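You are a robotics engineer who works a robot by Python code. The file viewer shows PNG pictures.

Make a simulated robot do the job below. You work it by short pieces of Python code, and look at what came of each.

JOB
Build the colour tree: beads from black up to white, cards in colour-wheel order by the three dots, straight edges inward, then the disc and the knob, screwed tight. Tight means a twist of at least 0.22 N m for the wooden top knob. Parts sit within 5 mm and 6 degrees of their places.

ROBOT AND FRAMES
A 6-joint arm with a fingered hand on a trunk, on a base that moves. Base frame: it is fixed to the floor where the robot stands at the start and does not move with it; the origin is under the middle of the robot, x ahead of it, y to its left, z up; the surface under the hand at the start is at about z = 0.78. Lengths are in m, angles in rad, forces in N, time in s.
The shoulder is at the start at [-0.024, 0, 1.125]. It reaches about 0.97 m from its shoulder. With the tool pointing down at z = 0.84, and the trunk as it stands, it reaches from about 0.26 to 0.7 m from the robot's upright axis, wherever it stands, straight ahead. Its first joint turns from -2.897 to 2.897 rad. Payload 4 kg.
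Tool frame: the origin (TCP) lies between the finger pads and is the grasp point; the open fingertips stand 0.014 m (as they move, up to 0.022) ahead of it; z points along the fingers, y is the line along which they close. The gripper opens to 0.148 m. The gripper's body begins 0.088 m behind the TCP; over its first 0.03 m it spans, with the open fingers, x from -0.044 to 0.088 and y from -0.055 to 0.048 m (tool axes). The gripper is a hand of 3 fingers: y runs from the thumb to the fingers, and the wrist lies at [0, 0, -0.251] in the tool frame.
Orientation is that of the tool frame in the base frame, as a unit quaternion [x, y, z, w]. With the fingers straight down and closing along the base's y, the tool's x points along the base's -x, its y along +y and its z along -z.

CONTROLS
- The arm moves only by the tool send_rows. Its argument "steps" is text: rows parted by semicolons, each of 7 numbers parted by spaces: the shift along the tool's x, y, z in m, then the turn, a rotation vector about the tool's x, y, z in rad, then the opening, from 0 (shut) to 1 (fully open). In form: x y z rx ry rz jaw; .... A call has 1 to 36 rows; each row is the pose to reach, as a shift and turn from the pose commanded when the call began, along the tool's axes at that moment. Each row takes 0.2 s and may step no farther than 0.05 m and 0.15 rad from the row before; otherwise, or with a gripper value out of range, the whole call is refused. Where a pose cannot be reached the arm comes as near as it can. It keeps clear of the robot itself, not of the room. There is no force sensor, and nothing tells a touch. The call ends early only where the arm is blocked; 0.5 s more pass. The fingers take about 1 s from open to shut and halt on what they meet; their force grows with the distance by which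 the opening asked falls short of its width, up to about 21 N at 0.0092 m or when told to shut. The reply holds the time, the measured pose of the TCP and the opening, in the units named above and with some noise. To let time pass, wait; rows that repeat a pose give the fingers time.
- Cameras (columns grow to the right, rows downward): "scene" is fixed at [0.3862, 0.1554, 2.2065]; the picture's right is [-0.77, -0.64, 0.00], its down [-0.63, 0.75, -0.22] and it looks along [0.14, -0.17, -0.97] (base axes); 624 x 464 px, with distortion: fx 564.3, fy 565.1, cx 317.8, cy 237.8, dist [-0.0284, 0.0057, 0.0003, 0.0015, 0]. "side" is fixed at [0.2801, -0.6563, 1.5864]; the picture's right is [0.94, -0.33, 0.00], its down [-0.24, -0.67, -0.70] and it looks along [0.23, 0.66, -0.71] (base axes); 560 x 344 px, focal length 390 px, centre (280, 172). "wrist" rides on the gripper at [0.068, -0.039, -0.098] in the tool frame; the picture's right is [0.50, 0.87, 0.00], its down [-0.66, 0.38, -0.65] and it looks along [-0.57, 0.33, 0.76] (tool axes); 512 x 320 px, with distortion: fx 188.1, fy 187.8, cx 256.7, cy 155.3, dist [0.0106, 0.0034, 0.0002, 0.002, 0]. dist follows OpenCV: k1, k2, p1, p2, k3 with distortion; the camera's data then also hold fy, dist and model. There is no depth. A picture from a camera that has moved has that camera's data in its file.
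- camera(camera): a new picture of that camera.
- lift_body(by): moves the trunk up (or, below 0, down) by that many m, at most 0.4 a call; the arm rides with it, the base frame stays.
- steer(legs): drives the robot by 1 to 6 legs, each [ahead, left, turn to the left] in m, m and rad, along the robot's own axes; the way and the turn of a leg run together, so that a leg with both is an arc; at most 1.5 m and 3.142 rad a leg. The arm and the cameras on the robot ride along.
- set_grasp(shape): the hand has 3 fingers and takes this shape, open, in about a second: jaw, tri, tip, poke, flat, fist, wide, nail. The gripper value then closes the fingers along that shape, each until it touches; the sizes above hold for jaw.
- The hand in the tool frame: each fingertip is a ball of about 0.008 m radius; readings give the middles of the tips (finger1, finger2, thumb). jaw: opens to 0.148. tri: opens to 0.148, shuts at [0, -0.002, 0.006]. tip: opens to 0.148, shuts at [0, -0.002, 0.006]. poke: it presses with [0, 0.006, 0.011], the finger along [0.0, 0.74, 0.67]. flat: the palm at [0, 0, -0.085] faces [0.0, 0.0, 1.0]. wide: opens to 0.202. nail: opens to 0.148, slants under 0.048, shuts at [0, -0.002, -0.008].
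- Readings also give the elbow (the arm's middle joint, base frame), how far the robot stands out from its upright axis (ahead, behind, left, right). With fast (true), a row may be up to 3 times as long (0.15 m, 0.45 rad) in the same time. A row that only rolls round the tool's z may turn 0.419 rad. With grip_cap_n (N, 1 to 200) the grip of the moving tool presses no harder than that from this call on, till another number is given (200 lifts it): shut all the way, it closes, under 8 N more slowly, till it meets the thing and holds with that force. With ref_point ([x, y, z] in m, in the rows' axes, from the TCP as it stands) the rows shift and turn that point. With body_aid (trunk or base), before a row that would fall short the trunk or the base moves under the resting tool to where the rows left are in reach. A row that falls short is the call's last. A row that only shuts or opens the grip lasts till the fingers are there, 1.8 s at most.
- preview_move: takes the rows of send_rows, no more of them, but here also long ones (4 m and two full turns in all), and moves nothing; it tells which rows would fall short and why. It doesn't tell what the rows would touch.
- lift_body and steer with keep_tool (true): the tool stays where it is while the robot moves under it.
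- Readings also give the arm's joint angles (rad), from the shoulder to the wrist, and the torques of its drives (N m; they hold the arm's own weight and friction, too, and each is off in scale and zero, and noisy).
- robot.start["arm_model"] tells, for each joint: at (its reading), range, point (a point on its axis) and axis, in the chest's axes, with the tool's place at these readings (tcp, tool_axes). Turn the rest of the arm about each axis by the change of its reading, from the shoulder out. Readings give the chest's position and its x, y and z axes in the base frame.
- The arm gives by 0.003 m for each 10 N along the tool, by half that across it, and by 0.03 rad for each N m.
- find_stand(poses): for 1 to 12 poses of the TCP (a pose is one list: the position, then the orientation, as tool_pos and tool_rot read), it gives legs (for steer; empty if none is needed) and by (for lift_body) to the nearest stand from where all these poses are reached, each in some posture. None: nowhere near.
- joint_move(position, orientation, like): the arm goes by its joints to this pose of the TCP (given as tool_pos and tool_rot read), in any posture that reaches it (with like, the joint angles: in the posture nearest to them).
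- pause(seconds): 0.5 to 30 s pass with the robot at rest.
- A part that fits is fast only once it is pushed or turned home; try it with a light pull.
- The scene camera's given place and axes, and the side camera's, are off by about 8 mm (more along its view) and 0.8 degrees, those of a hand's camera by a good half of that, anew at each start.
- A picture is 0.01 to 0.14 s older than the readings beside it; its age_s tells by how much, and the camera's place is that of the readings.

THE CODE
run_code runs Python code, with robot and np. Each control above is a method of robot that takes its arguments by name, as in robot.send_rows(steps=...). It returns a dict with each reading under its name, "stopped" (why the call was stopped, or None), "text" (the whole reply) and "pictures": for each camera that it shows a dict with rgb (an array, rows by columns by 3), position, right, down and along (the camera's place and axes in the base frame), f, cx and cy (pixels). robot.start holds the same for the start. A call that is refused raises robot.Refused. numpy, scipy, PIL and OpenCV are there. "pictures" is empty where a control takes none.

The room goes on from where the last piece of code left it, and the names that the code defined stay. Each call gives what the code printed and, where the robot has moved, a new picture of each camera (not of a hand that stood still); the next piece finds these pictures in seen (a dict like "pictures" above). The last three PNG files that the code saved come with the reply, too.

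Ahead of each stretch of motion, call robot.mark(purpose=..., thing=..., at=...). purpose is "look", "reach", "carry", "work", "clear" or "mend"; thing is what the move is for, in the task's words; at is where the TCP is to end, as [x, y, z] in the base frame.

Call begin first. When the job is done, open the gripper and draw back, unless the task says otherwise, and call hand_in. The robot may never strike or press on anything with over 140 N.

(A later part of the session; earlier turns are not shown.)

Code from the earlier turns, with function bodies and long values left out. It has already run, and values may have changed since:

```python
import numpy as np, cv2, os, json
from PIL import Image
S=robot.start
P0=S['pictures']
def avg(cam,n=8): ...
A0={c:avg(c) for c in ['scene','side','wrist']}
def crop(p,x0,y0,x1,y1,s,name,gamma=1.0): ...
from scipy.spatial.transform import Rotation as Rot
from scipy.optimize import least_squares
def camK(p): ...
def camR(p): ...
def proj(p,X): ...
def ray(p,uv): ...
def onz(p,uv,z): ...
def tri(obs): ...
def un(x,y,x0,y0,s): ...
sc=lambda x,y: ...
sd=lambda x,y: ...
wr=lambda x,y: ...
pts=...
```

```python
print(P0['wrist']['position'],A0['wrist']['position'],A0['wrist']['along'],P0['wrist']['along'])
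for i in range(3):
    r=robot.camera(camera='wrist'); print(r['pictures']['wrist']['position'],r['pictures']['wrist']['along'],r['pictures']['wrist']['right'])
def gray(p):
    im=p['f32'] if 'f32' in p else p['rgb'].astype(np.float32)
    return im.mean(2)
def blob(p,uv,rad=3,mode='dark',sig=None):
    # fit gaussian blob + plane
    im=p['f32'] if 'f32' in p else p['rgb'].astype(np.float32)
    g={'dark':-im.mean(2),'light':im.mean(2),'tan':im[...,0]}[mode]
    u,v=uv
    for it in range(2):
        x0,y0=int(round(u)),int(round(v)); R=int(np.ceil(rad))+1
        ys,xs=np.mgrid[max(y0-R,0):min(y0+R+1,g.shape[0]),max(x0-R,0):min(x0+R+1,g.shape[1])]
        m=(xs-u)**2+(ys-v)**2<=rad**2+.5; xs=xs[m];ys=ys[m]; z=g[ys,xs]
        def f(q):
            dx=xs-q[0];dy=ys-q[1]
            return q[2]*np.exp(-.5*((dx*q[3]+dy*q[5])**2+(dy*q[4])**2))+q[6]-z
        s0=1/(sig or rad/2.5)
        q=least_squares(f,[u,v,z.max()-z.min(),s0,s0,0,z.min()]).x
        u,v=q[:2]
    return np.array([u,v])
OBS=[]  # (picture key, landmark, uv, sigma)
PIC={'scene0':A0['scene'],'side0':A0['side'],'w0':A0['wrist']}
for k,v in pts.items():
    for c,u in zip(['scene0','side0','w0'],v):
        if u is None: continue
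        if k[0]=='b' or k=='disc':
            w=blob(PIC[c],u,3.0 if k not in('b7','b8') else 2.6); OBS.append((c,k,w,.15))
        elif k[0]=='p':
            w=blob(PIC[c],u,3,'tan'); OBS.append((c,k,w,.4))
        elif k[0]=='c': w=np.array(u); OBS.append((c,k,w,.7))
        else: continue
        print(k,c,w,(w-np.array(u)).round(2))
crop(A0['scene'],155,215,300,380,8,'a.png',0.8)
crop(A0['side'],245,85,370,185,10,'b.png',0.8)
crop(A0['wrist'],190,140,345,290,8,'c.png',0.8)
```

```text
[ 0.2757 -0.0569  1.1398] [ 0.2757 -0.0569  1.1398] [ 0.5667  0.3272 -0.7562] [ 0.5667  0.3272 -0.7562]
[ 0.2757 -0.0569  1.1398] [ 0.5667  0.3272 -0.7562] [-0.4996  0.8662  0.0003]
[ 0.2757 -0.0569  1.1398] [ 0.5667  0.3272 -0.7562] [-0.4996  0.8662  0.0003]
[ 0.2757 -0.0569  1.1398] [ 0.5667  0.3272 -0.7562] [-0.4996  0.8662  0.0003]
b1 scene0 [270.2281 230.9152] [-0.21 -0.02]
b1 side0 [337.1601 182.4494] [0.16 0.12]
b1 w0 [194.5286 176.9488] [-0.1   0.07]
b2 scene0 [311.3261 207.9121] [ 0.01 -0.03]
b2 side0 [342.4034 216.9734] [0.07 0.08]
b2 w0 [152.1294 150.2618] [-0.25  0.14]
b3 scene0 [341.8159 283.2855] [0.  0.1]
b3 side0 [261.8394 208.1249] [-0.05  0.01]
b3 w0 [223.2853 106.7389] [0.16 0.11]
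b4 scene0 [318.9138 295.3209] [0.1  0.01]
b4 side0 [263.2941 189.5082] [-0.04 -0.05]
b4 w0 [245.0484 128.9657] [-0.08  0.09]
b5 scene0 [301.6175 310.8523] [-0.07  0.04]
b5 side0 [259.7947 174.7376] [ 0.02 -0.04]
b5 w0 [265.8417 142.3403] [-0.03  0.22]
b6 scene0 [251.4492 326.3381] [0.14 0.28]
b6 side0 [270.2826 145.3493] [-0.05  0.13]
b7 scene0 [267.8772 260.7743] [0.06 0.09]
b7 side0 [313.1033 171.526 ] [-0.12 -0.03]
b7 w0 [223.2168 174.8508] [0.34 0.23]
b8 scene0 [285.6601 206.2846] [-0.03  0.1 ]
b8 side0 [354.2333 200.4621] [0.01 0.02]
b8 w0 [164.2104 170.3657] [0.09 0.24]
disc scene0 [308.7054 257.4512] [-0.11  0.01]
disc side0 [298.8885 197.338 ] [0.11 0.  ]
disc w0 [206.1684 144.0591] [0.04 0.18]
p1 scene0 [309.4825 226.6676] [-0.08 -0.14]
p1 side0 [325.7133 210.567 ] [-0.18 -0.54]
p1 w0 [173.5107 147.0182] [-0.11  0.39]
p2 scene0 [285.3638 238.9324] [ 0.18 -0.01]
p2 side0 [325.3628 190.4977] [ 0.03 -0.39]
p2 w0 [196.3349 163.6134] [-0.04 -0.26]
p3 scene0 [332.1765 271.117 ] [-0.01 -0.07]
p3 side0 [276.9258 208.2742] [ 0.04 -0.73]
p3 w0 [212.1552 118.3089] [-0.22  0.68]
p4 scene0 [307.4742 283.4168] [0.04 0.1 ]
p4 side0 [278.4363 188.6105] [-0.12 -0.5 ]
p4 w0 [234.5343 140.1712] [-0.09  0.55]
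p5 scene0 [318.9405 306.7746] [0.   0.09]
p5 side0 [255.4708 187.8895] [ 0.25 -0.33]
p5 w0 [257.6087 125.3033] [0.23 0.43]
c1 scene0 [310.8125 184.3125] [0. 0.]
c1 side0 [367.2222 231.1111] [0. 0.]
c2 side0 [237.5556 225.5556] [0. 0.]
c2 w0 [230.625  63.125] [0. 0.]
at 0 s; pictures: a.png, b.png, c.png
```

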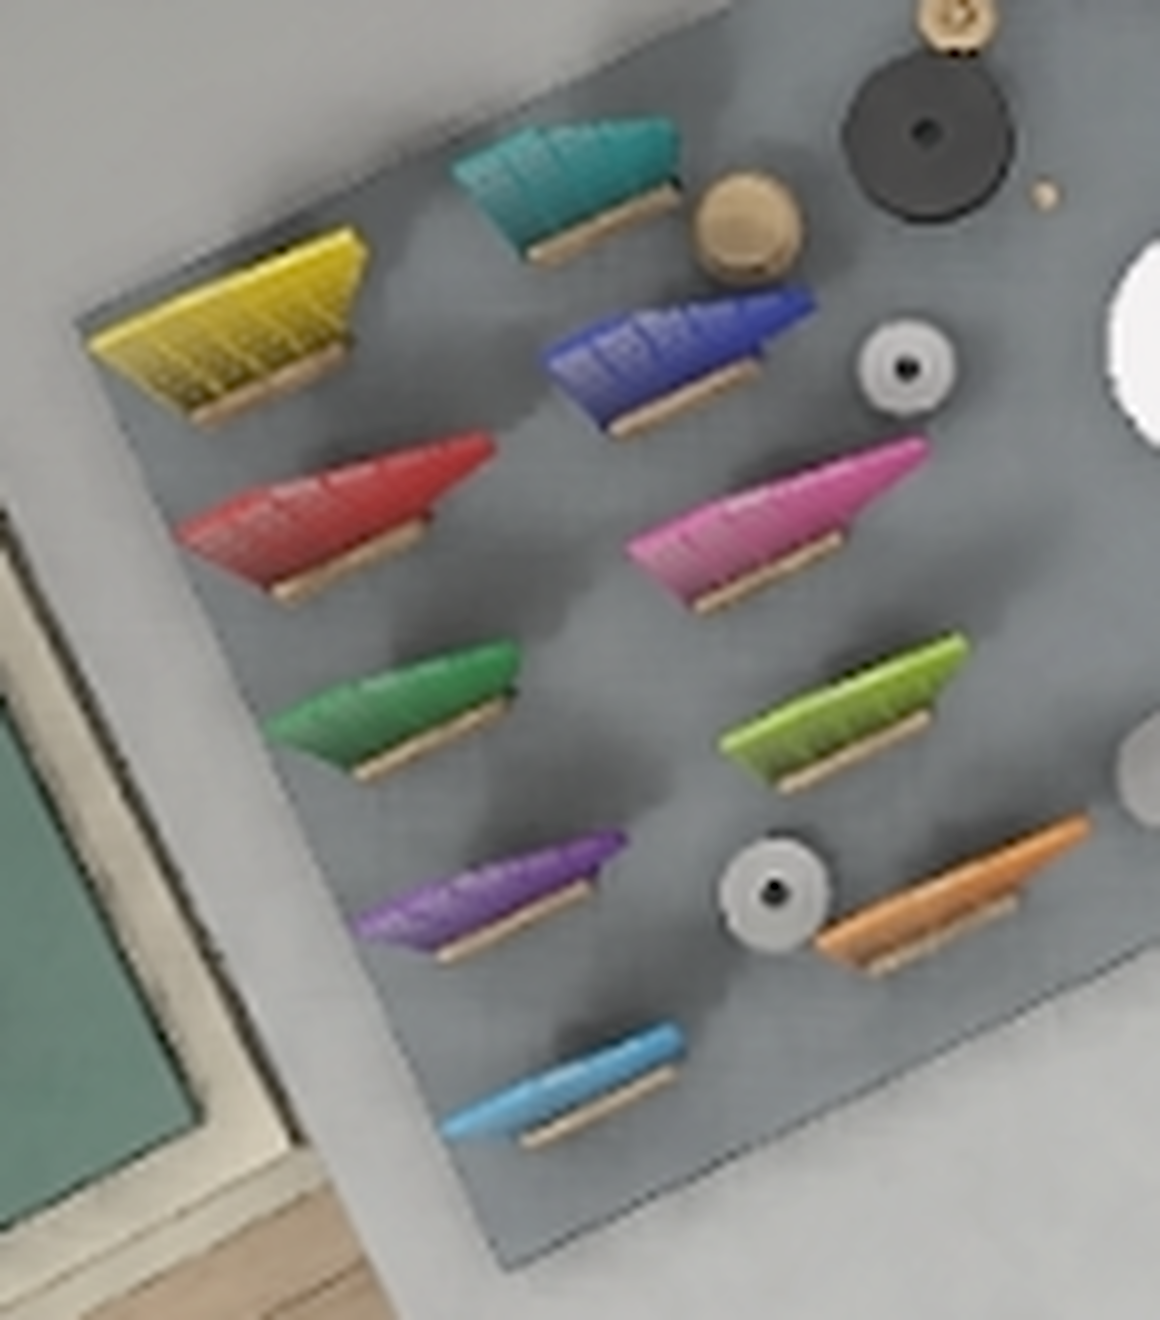

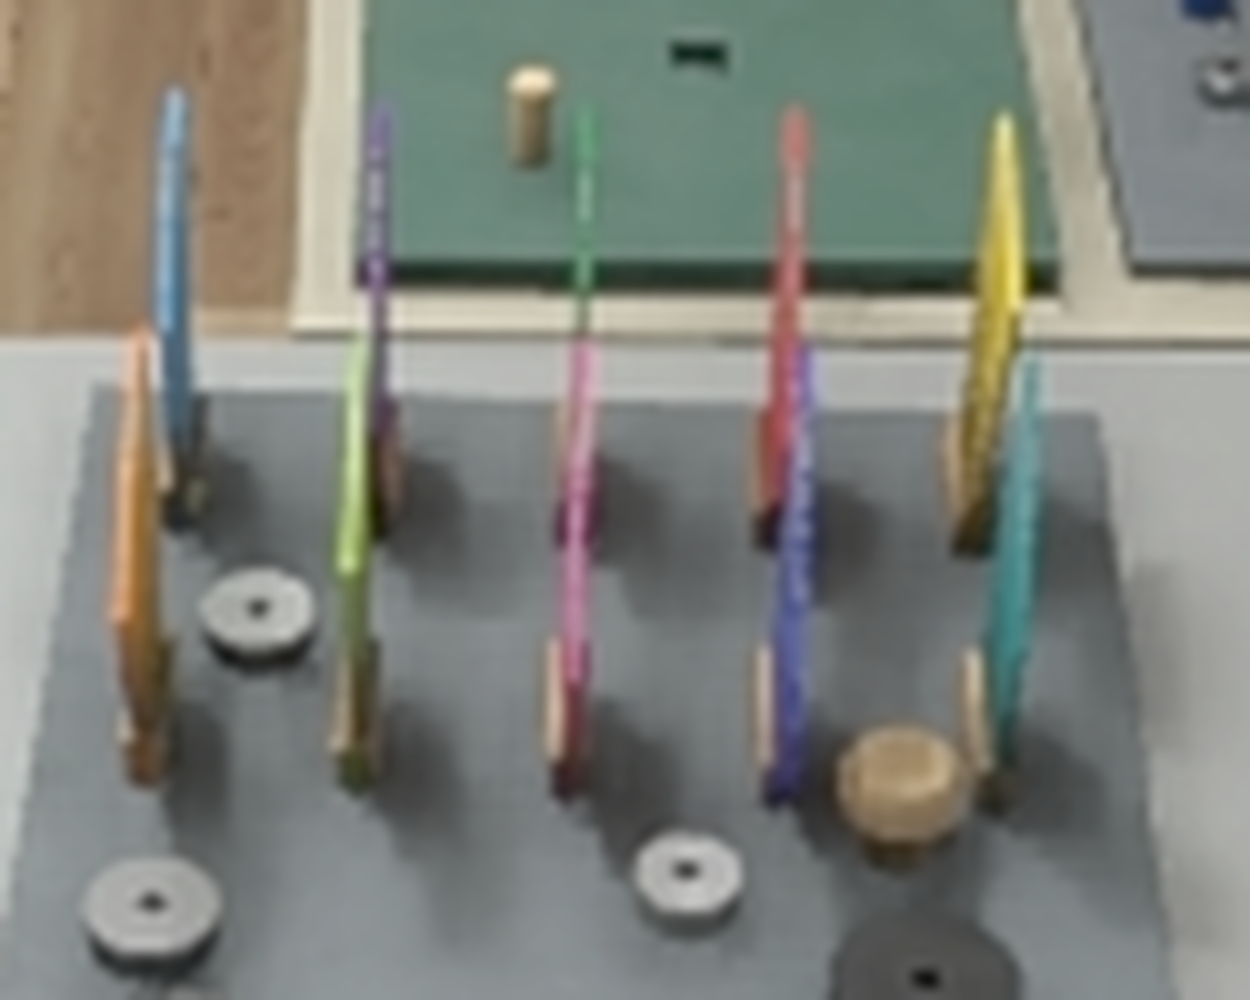

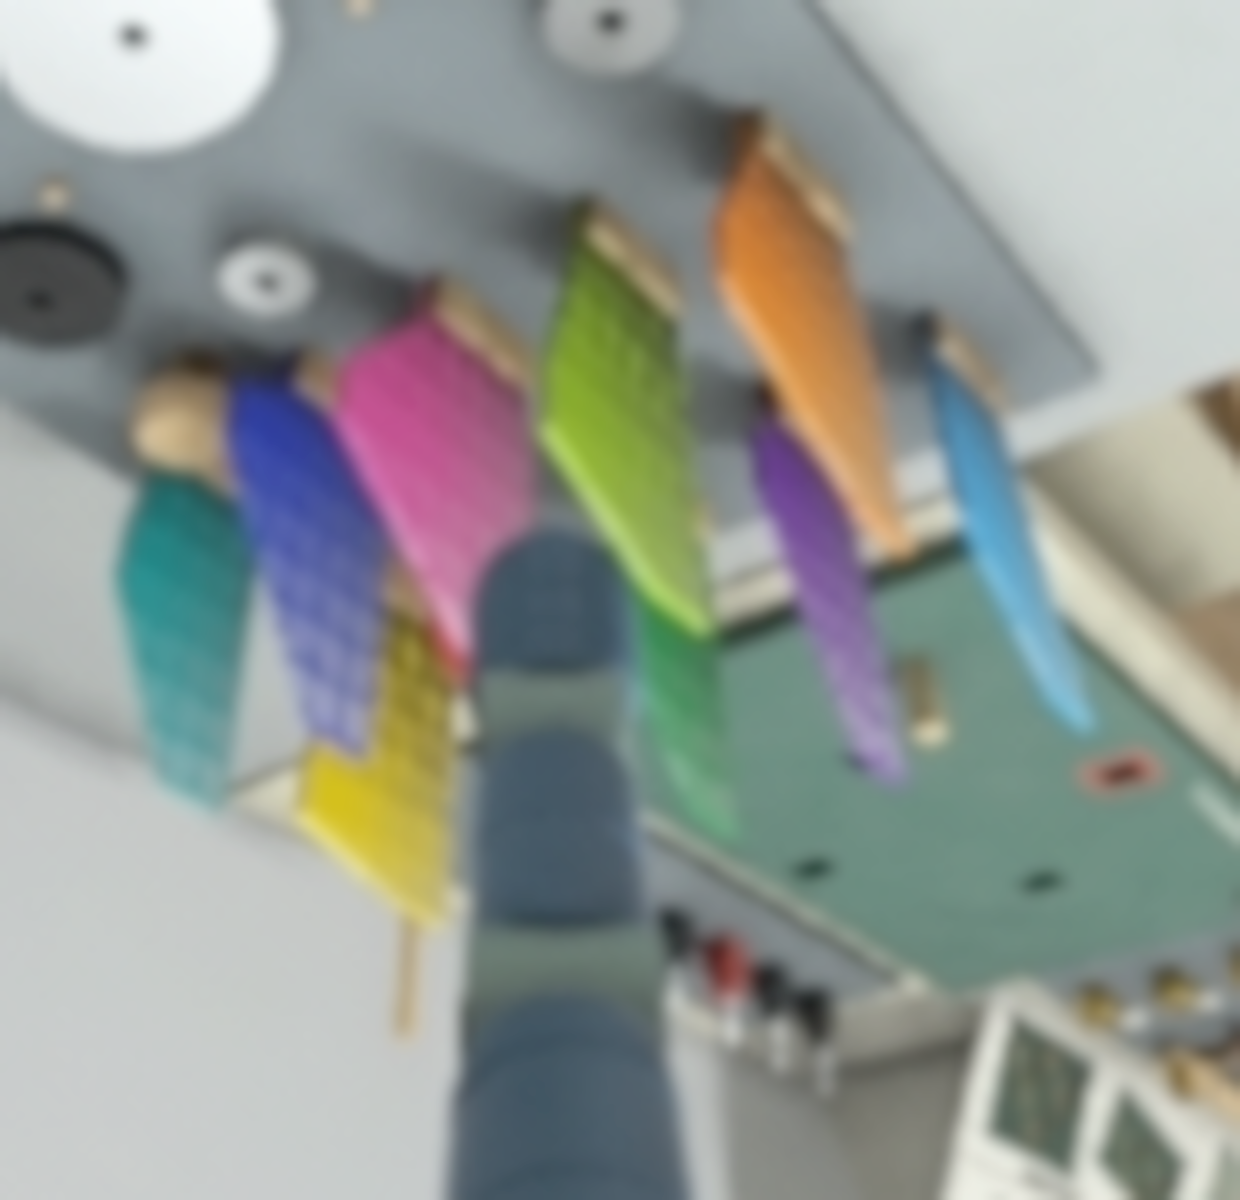

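```python
def Rq(q): return Rot.from_quat(q).as_matrix()
# nominal wrist mount from the task text
cw=np.array([0.068,-0.039,-0.098])
R0=Rq(S['tool_rot']); 
Rm=np.array([[0.5,np.sqrt(3)/2,0],[-0.6551,0.3782,-0.6541],[-0.5665,0.3271,0.7564]]).T
u,s,vt=np.linalg.svd(Rm); Rm=u@vt
print('from start', R0.T@camR(P0['wrist']), R0.T@(P0['wrist']['position']-S['tool_pos']))
def corr(p,d):
    q={k:v for k,v in p.items()}
    R=camR(p); R2=R@Rot.from_rotvec(d[3:6]).as_matrix()
    q['position']=p['position']+R@d[:3]; q['right'],q['down'],q['along']=R2.T
    return q
KIND=lambda k:'scene' if k.startswith('scene') else 'side' if k.startswith('side') else 'wrist'
KNOWN=[] # (pic key, X, uv, sigma)
tipsW=lambda r:np.array(r['tool_pos'])+np.array(r['fingertips'])@Rq(r['tool_rot']).T
T=tipsW(S)
KNOWN+=[('side0',T[0],un(119,853,150,0,6),.7),('side0',T[1],un(512,765,150,0,6),.7),('side0',T[2],un(399,1037,150,0,6),.7),
        ('scene0',T[1],un(115,592,330,225,8),.7),('scene0',T[0],un(556,962,330,225,8),.7)]
s2=lambda x,y:un(x,y,155,215,8); d2=lambda x,y:un(x,y,245,85,10); w2=lambda x,y:un(x,y,190,140,8)
s3=lambda x,y:un(x,y,330,225,8); d3=lambda x,y:un(x,y,160,225,10)
OBS+=[('scene0','c3',s2(72,320),.7),('side0','c3',d2(1098,412),.7),('scene0','c4',s2(508,1272),.7),('side0','c4',d2(95,386),.7),('w0','c4',w2(1100,372),.7),
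      ('scene0','rodtip',s3(870,378),.5),('side0','rodtip',d3(472,143),.5),
      ('scene0','ydot',s3(1079,366),.5),('side0','ydot',d3(386,934),.5),
      ('side0','rodbase',d3(554,475),.7),
      ('scene0','tYel',s2(92,345),.6),('side0','tYel',d2(1005,114),.6),
      ('scene0','tLb',s2(443,1132),.6),('side0','tLb',d2(175,90),.6),('w0','tLb',w2(1092,733),.8),
      ('scene0','tOr',s2(816,942),.6),('side0','tOr',d2(143,328),.6),('w0','tOr',w2(912,555),.8),
      ('scene0','tLime',s2(722,745),.6),('side0','tLime',d2(360,336),.6),('w0','tLime',w2(714,636),.8),
      ]
CAL={'scene':np.zeros(6),'side':np.zeros(6),'wrist':np.zeros(6)}
LM={}
GROUPS=[['b%d'%i for i in range(1,9)],['p%d'%i for i in range(1,6)],['c1','c2','c3','c4'],['tYel','tLb','tOr','tLime']]
GS=[.0003,.0005,.001,.001]
VERT=[('rodtip','rodbase')]
PD={}
def BA(verbose=True,posig=(.0004,.001)):
    names=sorted({o[1] for o in OBS})
    wk=sorted({o[0] for o in OBS if KIND(o[0])=='wrist'})
    for n in names:
        if n not in LM:
            o=[(corr(PIC[k],CAL[KIND(k)]),u) for k,l,u,s in OBS if l==n]
            LM[n]=tri(o)[0] if len(o)>1 else onz(o[0][0],o[0][1],0.8)[0]
    x0=np.concatenate([CAL['scene'],CAL['side'],CAL['wrist']]+[PD.get(k,np.zeros(6)) for k in wk]+[LM[n] for n in names])
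    ni={n:i for i,n in enumerate(names)}
    byp={}
    for k,l,u,s in OBS: byp.setdefault(k,[]).append((ni[l],u[0],u[1],s))
    byp={k:np.array(v) for k,v in byp.items()}
    lite={k:{a:b for a,b in PIC[k].items() if a not in('rgb','f32','r')} for k in set(byp)|{o[0] for o in KNOWN}}
    def cams(x):
        C={'scene':x[:6],'side':x[6:12],'wrist':x[12:18]}
        return {k:corr(lite[k],C[KIND(k)]+(x[18+6*wk.index(k):24+6*wk.index(k)] if k in wk else 0)) for k in lite}
    def f(x):
        L=x[18+6*len(wk):].reshape(-1,3); c=cams(x); r=[]
        for k,v in byp.items(): r.append(((proj(c[k],L[v[:,0].astype(int)])-v[:,1:3])/v[:,3:]).ravel())
        for k,X,u,s in KNOWN: r.append((proj(c[k],X)[0]-u)/s)
        pr=np.array([.006,.006,.01,.01,.01,.01])
        r+= [x[:6]/pr,x[6:12]/pr,x[12:18]/(pr*.55)]
        r.append((x[18:18+6*len(wk)].reshape(-1,6)/np.repeat(posig,3)).ravel())
        for g,s in zip(GROUPS,GS):
            z=np.array([L[ni[n],2] for n in g if n in ni]); 
            if len(z): r.append((z-z.mean())/s)
        for a,b in VERT: r.append((L[ni[a],:2]-L[ni[b],:2])/.0003)
        return np.concatenate(r)
    res=least_squares(f,x0,x_scale=.001,loss='soft_l1',f_scale=2.)
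    x=res.x; CAL['scene'],CAL['side'],CAL['wrist']=x[:6].copy(),x[6:12].copy(),x[12:18].copy()
    for i,k in enumerate(wk): PD[k]=x[18+6*i:24+6*i].copy()
    L=x[18+6*len(wk):].reshape(-1,3)
    cov=np.linalg.pinv(res.jac.T@res.jac); sd_=np.sqrt(np.diag(cov))
    for n in names: LM[n]=L[ni[n]].copy()
    if verbose:
        print('rms',np.sqrt(np.mean(res.fun**2)))
        for i,k in enumerate(CAL): print(k,CAL[k],'+-',sd_[6*i:6*i+6])
        sl=sd_[18+6*len(wk):].reshape(-1,3)
        for n in names: print(n,LM[n],'+-',sl[ni[n]])
        c=cams(x)
        for k,l,u,s in OBS:
            e=proj(c[k],LM[l])[0]-u
            if np.abs(e).max()>2.5*s: print('  out',k,l,e)
        for k,X,u,s in KNOWN: print('  known',k,(proj(c[k],X)[0]-u).round(2))
def C(k):
    return corr(PIC[k],CAL[KIND(k)]+PD.get(k,0))
BA()
```

```text
from start [[ 0.4996 -0.6551 -0.5667]
 [ 0.8662  0.3776  0.3272]
 [-0.0003 -0.6544  0.7562]] [ 0.0696 -0.0379 -0.0972]
rms 0.42914942314596005
scene [ 0.0022  0.008   0.0122 -0.0094  0.0045 -0.004 ] +- [0.0049 0.0053 0.0072 0.0042 0.0042 0.004 ]
side [ 0.0013 -0.0004  0.004  -0.0013  0.0026  0.011 ] +- [0.0032 0.0025 0.0054 0.0029 0.0034 0.0033]
wrist [-0.0028 -0.0038  0.0033 -0.003   0.0012 -0.0004] +- [0.0016 0.0018 0.002  0.0036 0.0035 0.0034]
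b1 [ 0.6766 -0.0168  0.7995] +- [0.0025 0.002  0.0026]
b2 [ 0.6363 -0.1299  0.7996] +- [0.0023 0.002  0.0026]
b3 [ 0.4535 -0.0314  0.7996] +- [0.0013 0.0015 0.0025]
b4 [0.4774 0.0285 0.7997] +- [0.0014 0.0016 0.0026]
b5 [0.4855 0.0851 0.7997] +- [0.0015 0.0018 0.0026]
b6 [0.5543 0.193  0.7996] +- [0.002  0.0023 0.0026]
b7 [0.631  0.0449 0.7997] +- [0.0022 0.002  0.0026]
b8 [ 0.6898 -0.0911  0.7997] +- [0.0026 0.0021 0.0026]
c1 [ 0.6818 -0.181   0.7836] +- [0.003  0.0027 0.0033]
c2 [ 0.3806 -0.0517  0.7835] +- [0.0015 0.0018 0.0033]
c3 [0.8471 0.2037 0.7838] +- [0.0041 0.0035 0.0034]
c4 [0.5435 0.3308 0.7834] +- [0.0025 0.0034 0.0033]
disc [ 0.5586 -0.0282  0.797 ] +- [0.0018 0.0017 0.0026]
p1 [ 0.6089 -0.0906  0.7924] +- [0.0022 0.002  0.0027]
p2 [ 0.6356 -0.0271  0.7923] +- [0.0024 0.002  0.0027]
p3 [ 0.4921 -0.0403  0.7925] +- [0.0016 0.0017 0.0027]
p4 [0.5194 0.0236 0.7925] +- [0.0017 0.0018 0.0027]
p5 [0.4603 0.0491 0.7924] +- [0.0015 0.0018 0.0027]
rodbase [ 0.2962 -0.1742  0.8037] +- [0.0013 0.0018 0.0041]
rodtip [ 0.2962 -0.1742  0.9323] +- [0.0012 0.0017 0.0024]
tLb [0.5672 0.2988 0.9147] +- [0.0023 0.0029 0.0024]
tLime [0.5788 0.1691 0.9146] +- [0.0022 0.0023 0.0024]
tOr [0.5223 0.1928 0.9145] +- [0.0019 0.0023 0.0024]
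tYel [0.7947 0.2006 0.9147] +- [0.0035 0.0029 0.0025]
ydot [ 0.2386 -0.2581  0.7877] +- [0.0017 0.0023 0.0035]
  known side0 [0.7  0.18]
  known side0 [-0.79  0.39]
  known side0 [ 0.17 -0.16]
  known scene0 [0.58 0.58]
  known scene0 [-0.37 -0.41]
at 0 s; pictures: none, as the robot has not moved
```

```python
cs,cd=C('scene0'),C('side0')
print('table corners/edge',onz(cs,[(241,453),(380,374),(480,320),(521,298),(122,210),(508,12)],0.78))
print('side edge',onz(cd,[(197,119),(135,343)],0.78))
print('wheels',onz(cs,[(385,402),(420,365),(440,448)],0.15))
crop(A0['scene'],340,260,624,464,4,'a.png',0.7)
crop(A0['side'],0,100,220,344,5,'b.png',0.7)
def Ryaw(psi): return Rot.from_euler('z',psi).as_matrix()@np.diag([-1.,1,-1])
def pose(p,psi): return list(map(float,p))+list(map(float,Rot.from_matrix(Ryaw(psi)).as_quat()))
print(robot.find_stand(poses=[pose([.677,-.017,.797],0),pose([.69,-.091,.797],0),pose([.296,-.174,.86],0),pose([.296,-.174,1.06],0)])['text'])
print(robot.find_stand(poses=[pose([.79,.18,.9],0),pose([.79,.18,1.05],0),pose([.69,-.091,.797],0),pose([.24,-.174,.9],0),pose([.24,-.174,1.06],0)])['text'])
def rowstr(rows): return '; '.join(' '.join('%.5f'%v for v in r) for r in rows)
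for tgt in ([.677,-.017,.797],[.69,-.091,.797],[.79,.18,.9],[.79,.18,1.05],[.24,-.174,1.06]):
    d=R0.T@(np.array(tgt)-S['tool_pos'])
    print(tgt,robot.preview_move(steps=rowstr([list(d)+[0,0,0,1]]))['text'])
```

```text
table corners/edge [[ 0.3785  0.4327  0.78  ]
 [ 0.2413  0.0772  0.78  ]
 [ 0.1326 -0.1855  0.78  ]
 [ 0.0862 -0.2963  0.78  ]
 [ 1.0124  0.1881  0.78  ]
 [ 0.5876 -0.9331  0.78  ]]
side edge [[ 0.3735  0.4254  0.78  ]
 [ 0.1073 -0.2617  0.78  ]]
wheels [[ 0.1057  0.1041  0.15  ]
 [ 0.0899 -0.0743  0.15  ]
 [-0.1352  0.1013  0.15  ]]
legs: [[0.15, 0.15, 0.0]]
by: 0.0
legs: [[0.15, 0.15, 0.0]]
by: 0.0
[0.677, -0.017, 0.797] every row is in reach
fingertips at the last pose, as now bent (base frame): [[0.606, 0.024, 0.791], [0.748, 0.024, 0.791], [0.677, -0.099, 0.791]]
[0.69, -0.091, 0.797] every row is in reach
fingertips at the last pose, as now bent (base frame): [[0.619, -0.05, 0.791], [0.761, -0.05, 0.791], [0.69, -0.173, 0.791]]
[0.79, 0.18, 0.9] would fall short: row 1 (row 1: the arm is stretched; short by 0.121 m and 0.0 rad; no clear posture reaches the last pose from here; it does with the base 0.2 m ahead and 0.0 to the left; with body_aid the robot looks for a place from which the rows are in reach)
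fingertips at the last pose, as now bent (base frame): [[0.719, 0.221, 0.894], [0.861, 0.221, 0.894], [0.79, 0.098, 0.894]]
[0.79, 0.18, 1.05] would fall short: row 1 (row 1: the arm is stretched; short by 0.135 m and 0.0 rad; no clear posture reaches the last pose from here; it does with the base 0.2 m ahead and 0.0 to the left; with body_aid the robot looks for a place from which the rows are in reach)
fingertips at the last pose, as now bent (base frame): [[0.719, 0.221, 1.044], [0.861, 0.221, 1.044], [0.79, 0.098, 1.044]]
[0.24, -0.174, 1.06] every row is in reach
fingertips at the last pose, as now bent (base frame): [[0.169, -0.133, 1.054], [0.311, -0.133, 1.054], [0.24, -0.256, 1.054]]
at 0 s; pictures: scene, wrist, side, a.png, b.png
```

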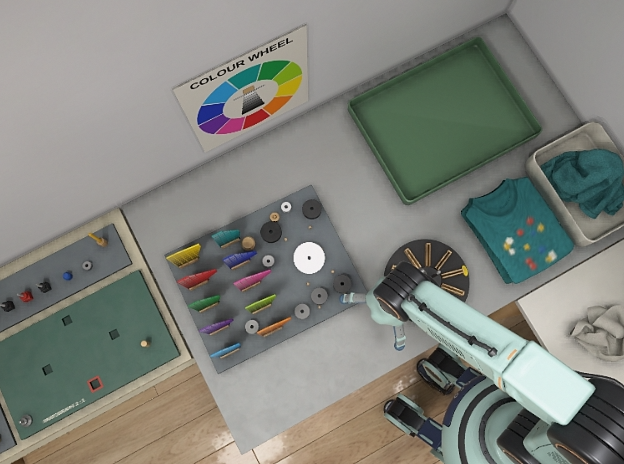

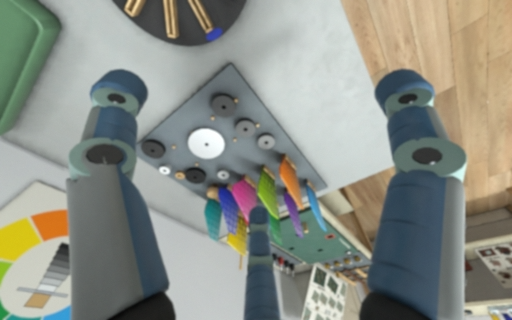

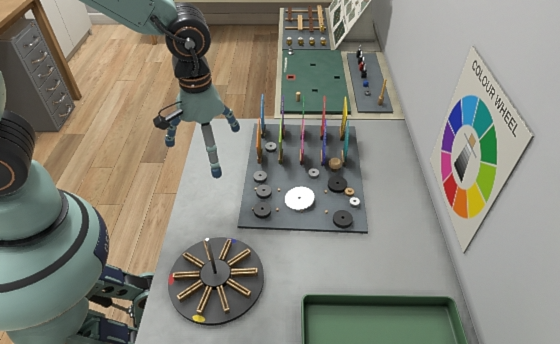

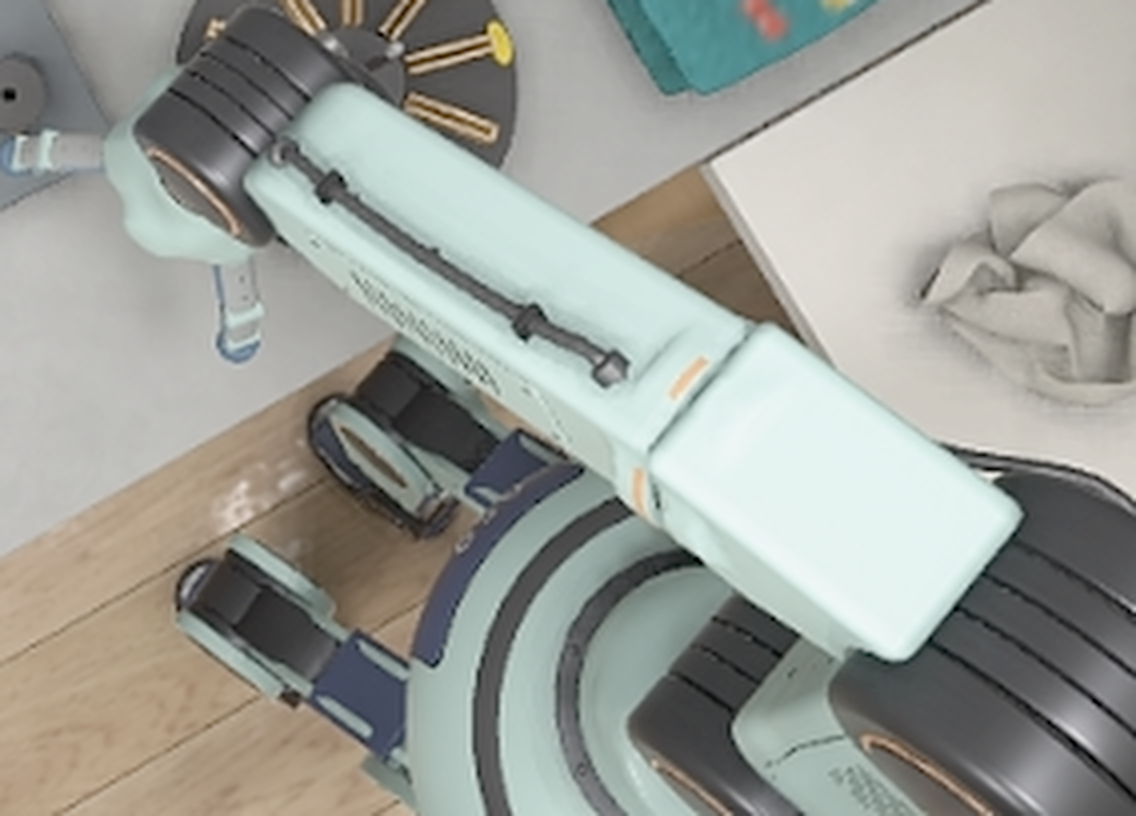

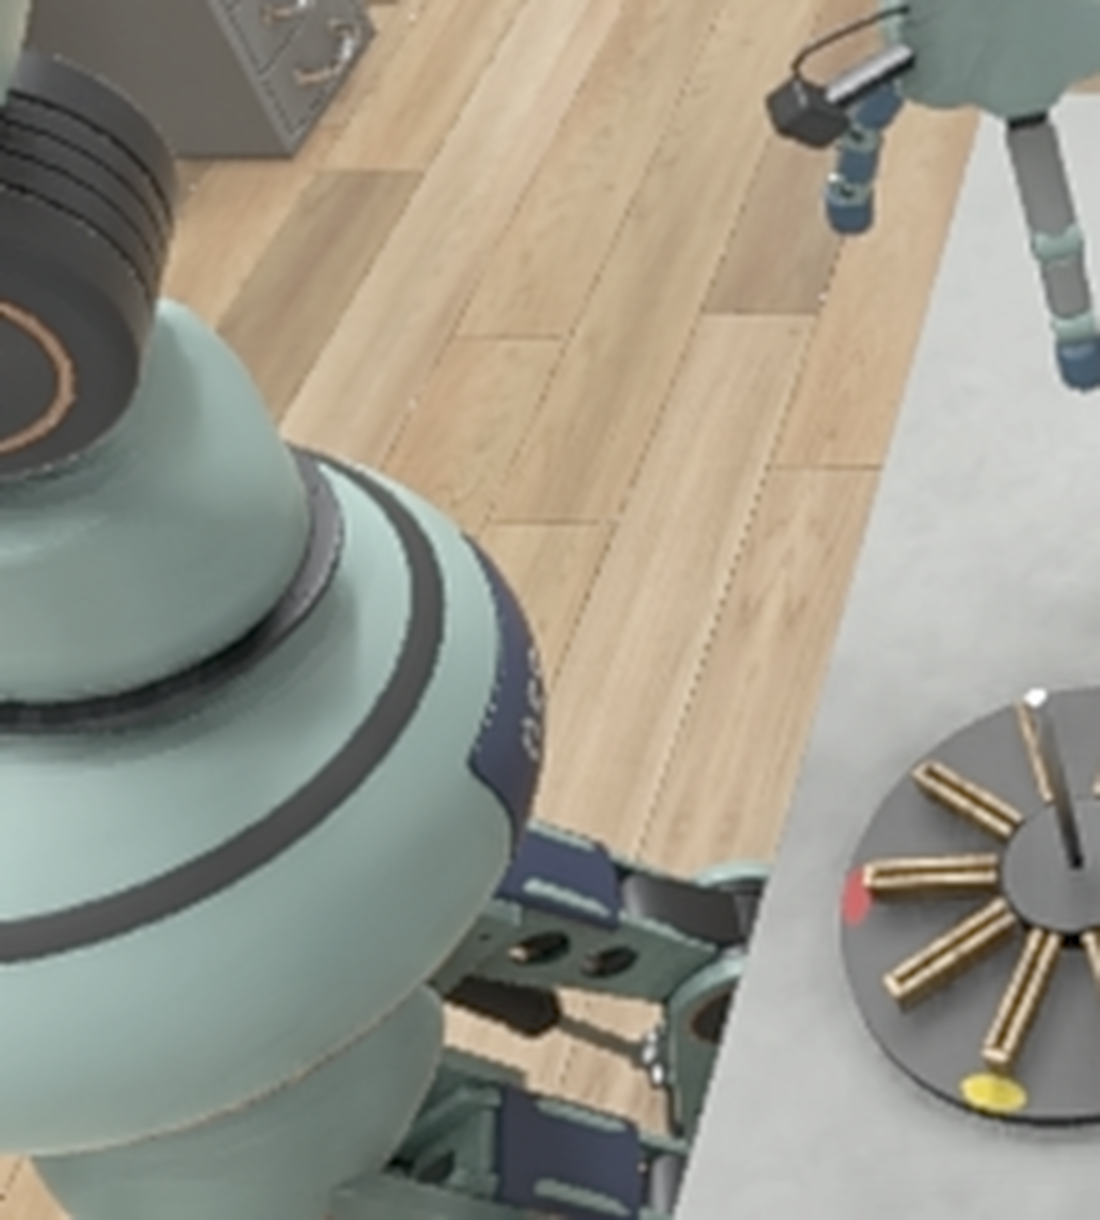

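```python
ch=np.array(S['chest position']); CA=np.array(S['chest axes']).T
th=np.linspace(0,2*np.pi,720)
def ringfit(obs,x0):
    def f(q):
        P=ch+np.c_[q[0]+q[2]*np.cos(th),q[2]*np.sin(th),q[1]+0*th]@CA.T
        return [np.linalg.norm(proj(c,P)-u,axis=1).min() for c,u in obs]
    r=least_squares(f,x0,x_scale=.01,diff_step=1e-2); return r.x,r.fun
a=lambda x,y:(cs,un(x,y,340,260,4)); b=lambda x,y:(cd,un(x,y,0,100,5))
print(ringfit([a(485,720),a(520,590),a(620,512),b(430,620),b(380,780),b(200,900),b(330,462)],[.03,-.2,.13]))
q,e=ringfit([a(408,720),a(425,630),a(470,530),a(580,468),b(545,700),b(500,580),b(520,830)],[.03,-.25,.17]);print(q,e)
P=ch+np.c_[q[0]+q[2]*np.cos(th),q[2]*np.sin(th),q[1]+0*th]@CA.T
n=np.array([.928,-.373,0]); i=(P@n).argmax(); print('body front',P[i],(P@n).max())
print('knee R', tri([a(335,420),b(760,960)]), 'knee L',tri([a(240,545),b(740,875)]))
print(onz(cs,[un(180,590,340,260,4),un(310,420,340,260,4)],.4))
```

```text
(array([-0.0033, -0.2315,  0.1402]), array([1.0821, 0.3306, 1.3314, 0.7225, 2.8006, 0.6748, 1.6992]))
[ 0.0092 -0.3057  0.1613] [0.1419 1.416  0.5648 2.5229 0.3694 2.0548 1.503 ]
body front [ 0.0635 -0.0597  0.8052] 0.08115282007445497
knee R (array([ 0.1319, -0.0334,  0.575 ]), [array([3.5, 2.7]), array([ 4.4, -1.1])]) knee L (array([0.1177, 0.0724, 0.504 ]), [array([3.9, 3.1]), array([ 4.6, -1.1])])
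[[ 0.1308  0.1232  0.4   ]
 [ 0.1331 -0.041   0.4   ]]
at 0 s; pictures: none, as the robot has not moved
```

```python
robot.mark(purpose='reach',thing='black bead',at=[0.447,0.08,1.043])
r=robot.steer(legs=[[0.0894,0.2487,-0.38]])
print(r['text'])
```

```text
time: 3.0
tool_pos: [0.4488, 0.0762, 1.0427]
tool_rot: [0.188, 0.982, 0.0, 0.001]
grip_width: 0.148
shape: jaw
fingertips: [[0.071, 0.0412, 0.0062], [-0.0707, 0.0414, 0.0066], [-0.0005, -0.0823, 0.0064]]
joint angles: [0.054, -0.007, 0.0, 2.162, 0.01, 0.853, -1.632]
joint torques: [0.19, -9.34, 0.58, -6.23, -0.07, -0.11, 0.05]
elbow: [0.1904, 0.2002, 1.4878]
trunk travel left (down, up): [-0.275, 0.042]
robot x, y, heading: [0.134, 0.2215, -0.376]
stands out: [0.428, 0.278, 0.355, 0.26]
chest position: [0.0849, 0.241, 1.1301]
chest axes: [[0.9207, -0.3672, -0.1323], [0.3705, 0.9288, -0.0003], [0.123, -0.0487, 0.9912]]
at 3 s; pictures: scene, wrist, side
```

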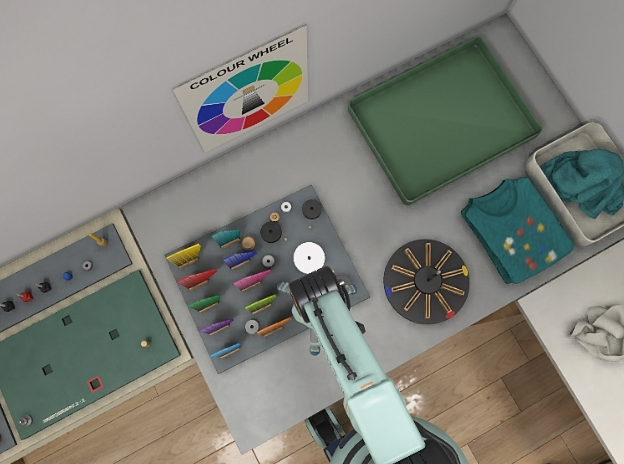

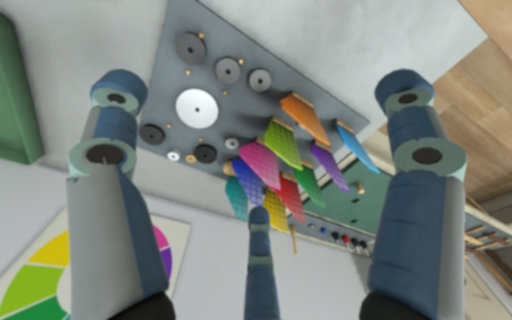

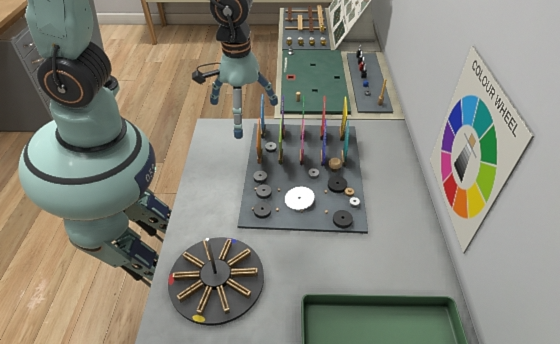

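```python
last=r
PIC['scene1']=avg('scene'); PIC['side1']=avg('side'); PIC['w1']=avg('wrist')
R1=Rq(r['tool_rot']); print(R1.T@camR(PIC['w1']), R1.T@(PIC['w1']['position']-r['tool_pos']))
print(r['pictures']['wrist']['position'],PIC['w1']['position'],r['tool_rot'],r['tool_pos'])
def autoobs(k,names,rad=None,sig=.15,mode='dark',maxd=3,show=True):
    c=C(k)
    for n in names:
        u=proj(c,LM[n])[0]
        d=np.linalg.norm(LM[n]-c['position']); 
        rr=rad or max(2.6,min(9,.0065*c['f']/d))
        h,w=PIC[k]['rgb'].shape[:2]
        if not(5<u[0]<w-5 and 5<u[1]<h-5): print(n,'off'); continue
        v=blob(PIC[k],u,rr,mode)
        ok=np.linalg.norm(v-u)<maxd
        if show: print(k,n,v.round(1),(v-u).round(2),'' if ok else 'REJ')
        if ok:
            OBS[:]=[o for o in OBS if not(o[0]==k and o[1]==n)]; OBS.append((k,n,v,sig))
autoobs('w1',['b1','b2','b3','b4','b5','b7','b8','disc'],rad=3.2)
crop(PIC['scene1'],375,230,480,335,10,'a.png',0.7)
crop(PIC['w1'],130,10,400,260,4.5,'b.png',0.8)
crop(PIC['side1'],185,30,275,150,9,'c.png',0.8)
```

```text
[[ 0.4988 -0.6572 -0.5651]
 [ 0.8667  0.3761  0.3276]
 [-0.0027 -0.6532  0.7572]] [ 0.0665 -0.0395 -0.0977]
Traceback (most recent call last):
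  File "code10", line 5, in <module>
    print(r['pictures']['wrist']['position'],PIC['w1']['position'],r['tool_rot'],r['tool_pos'])
          ~~~~~~~~~~~~~^^^^^^^^^
KeyError: 'wrist'
at 3 s; pictures: none, as the robot has not moved
```

```python
print(seen['wrist']['position'],PIC['w1']['position'],last['tool_rot'],last['tool_pos'])
def autoobs(k,names,rad=None,sig=.15,mode='dark',maxd=3,show=True):
    c=C(k)
    for n in names:
        u=proj(c,LM[n])[0]
        d=np.linalg.norm(LM[n]-c['position']); 
        rr=rad or max(2.6,min(9,.0065*c['f']/d))
        h,w=PIC[k]['rgb'].shape[:2]
        if not(5<u[0]<w-5 and 5<u[1]<h-5): print(n,'off'); continue
        v=blob(PIC[k],u,rr,mode)
        ok=np.linalg.norm(v-u)<maxd
        if show: print(k,n,v.round(1),(v-u).round(2),'' if ok else 'REJ')
        if ok:
            OBS[:]=[o for o in OBS if not(o[0]==k and o[1]==n)]; OBS.append((k,n,v,sig))
autoobs('w1',['b1','b2','b3','b4','b5','b7','b8','disc'],rad=3.2)
crop(PIC['scene1'],375,230,480,335,10,'a.png',0.7)
crop(PIC['w1'],130,10,400,260,4.5,'b.png',0.8)
crop(PIC['side1'],185,30,275,150,9,'c.png',0.8)
```

```text
[0.3722 0.0641 1.1403] [0.3722 0.0641 1.1403] [0.188, 0.982, 0.0, 0.001] [0.4488, 0.0762, 1.0427]
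w1 b1 [204.6 155.2] [-0.37  0.59] 
w1 b2 [150.9 136.1] [-0.12  0.95] 
w1 b3 [190.   49.9] [-0.55  2.14] 
w1 b4 [227.6  71.5] [-0.42  1.99] 
w1 b5 [259.8  80.9] [-0.53  1.68] 
w1 b7 [232.4 142.9] [0.06 0.54] 
w1 b8 [172.9 156.3] [-0.3   0.84] 
w1 disc [196.9 109.4] [-0.31  1.34]
at 3 s; pictures: a.png, b.png, c.png
```

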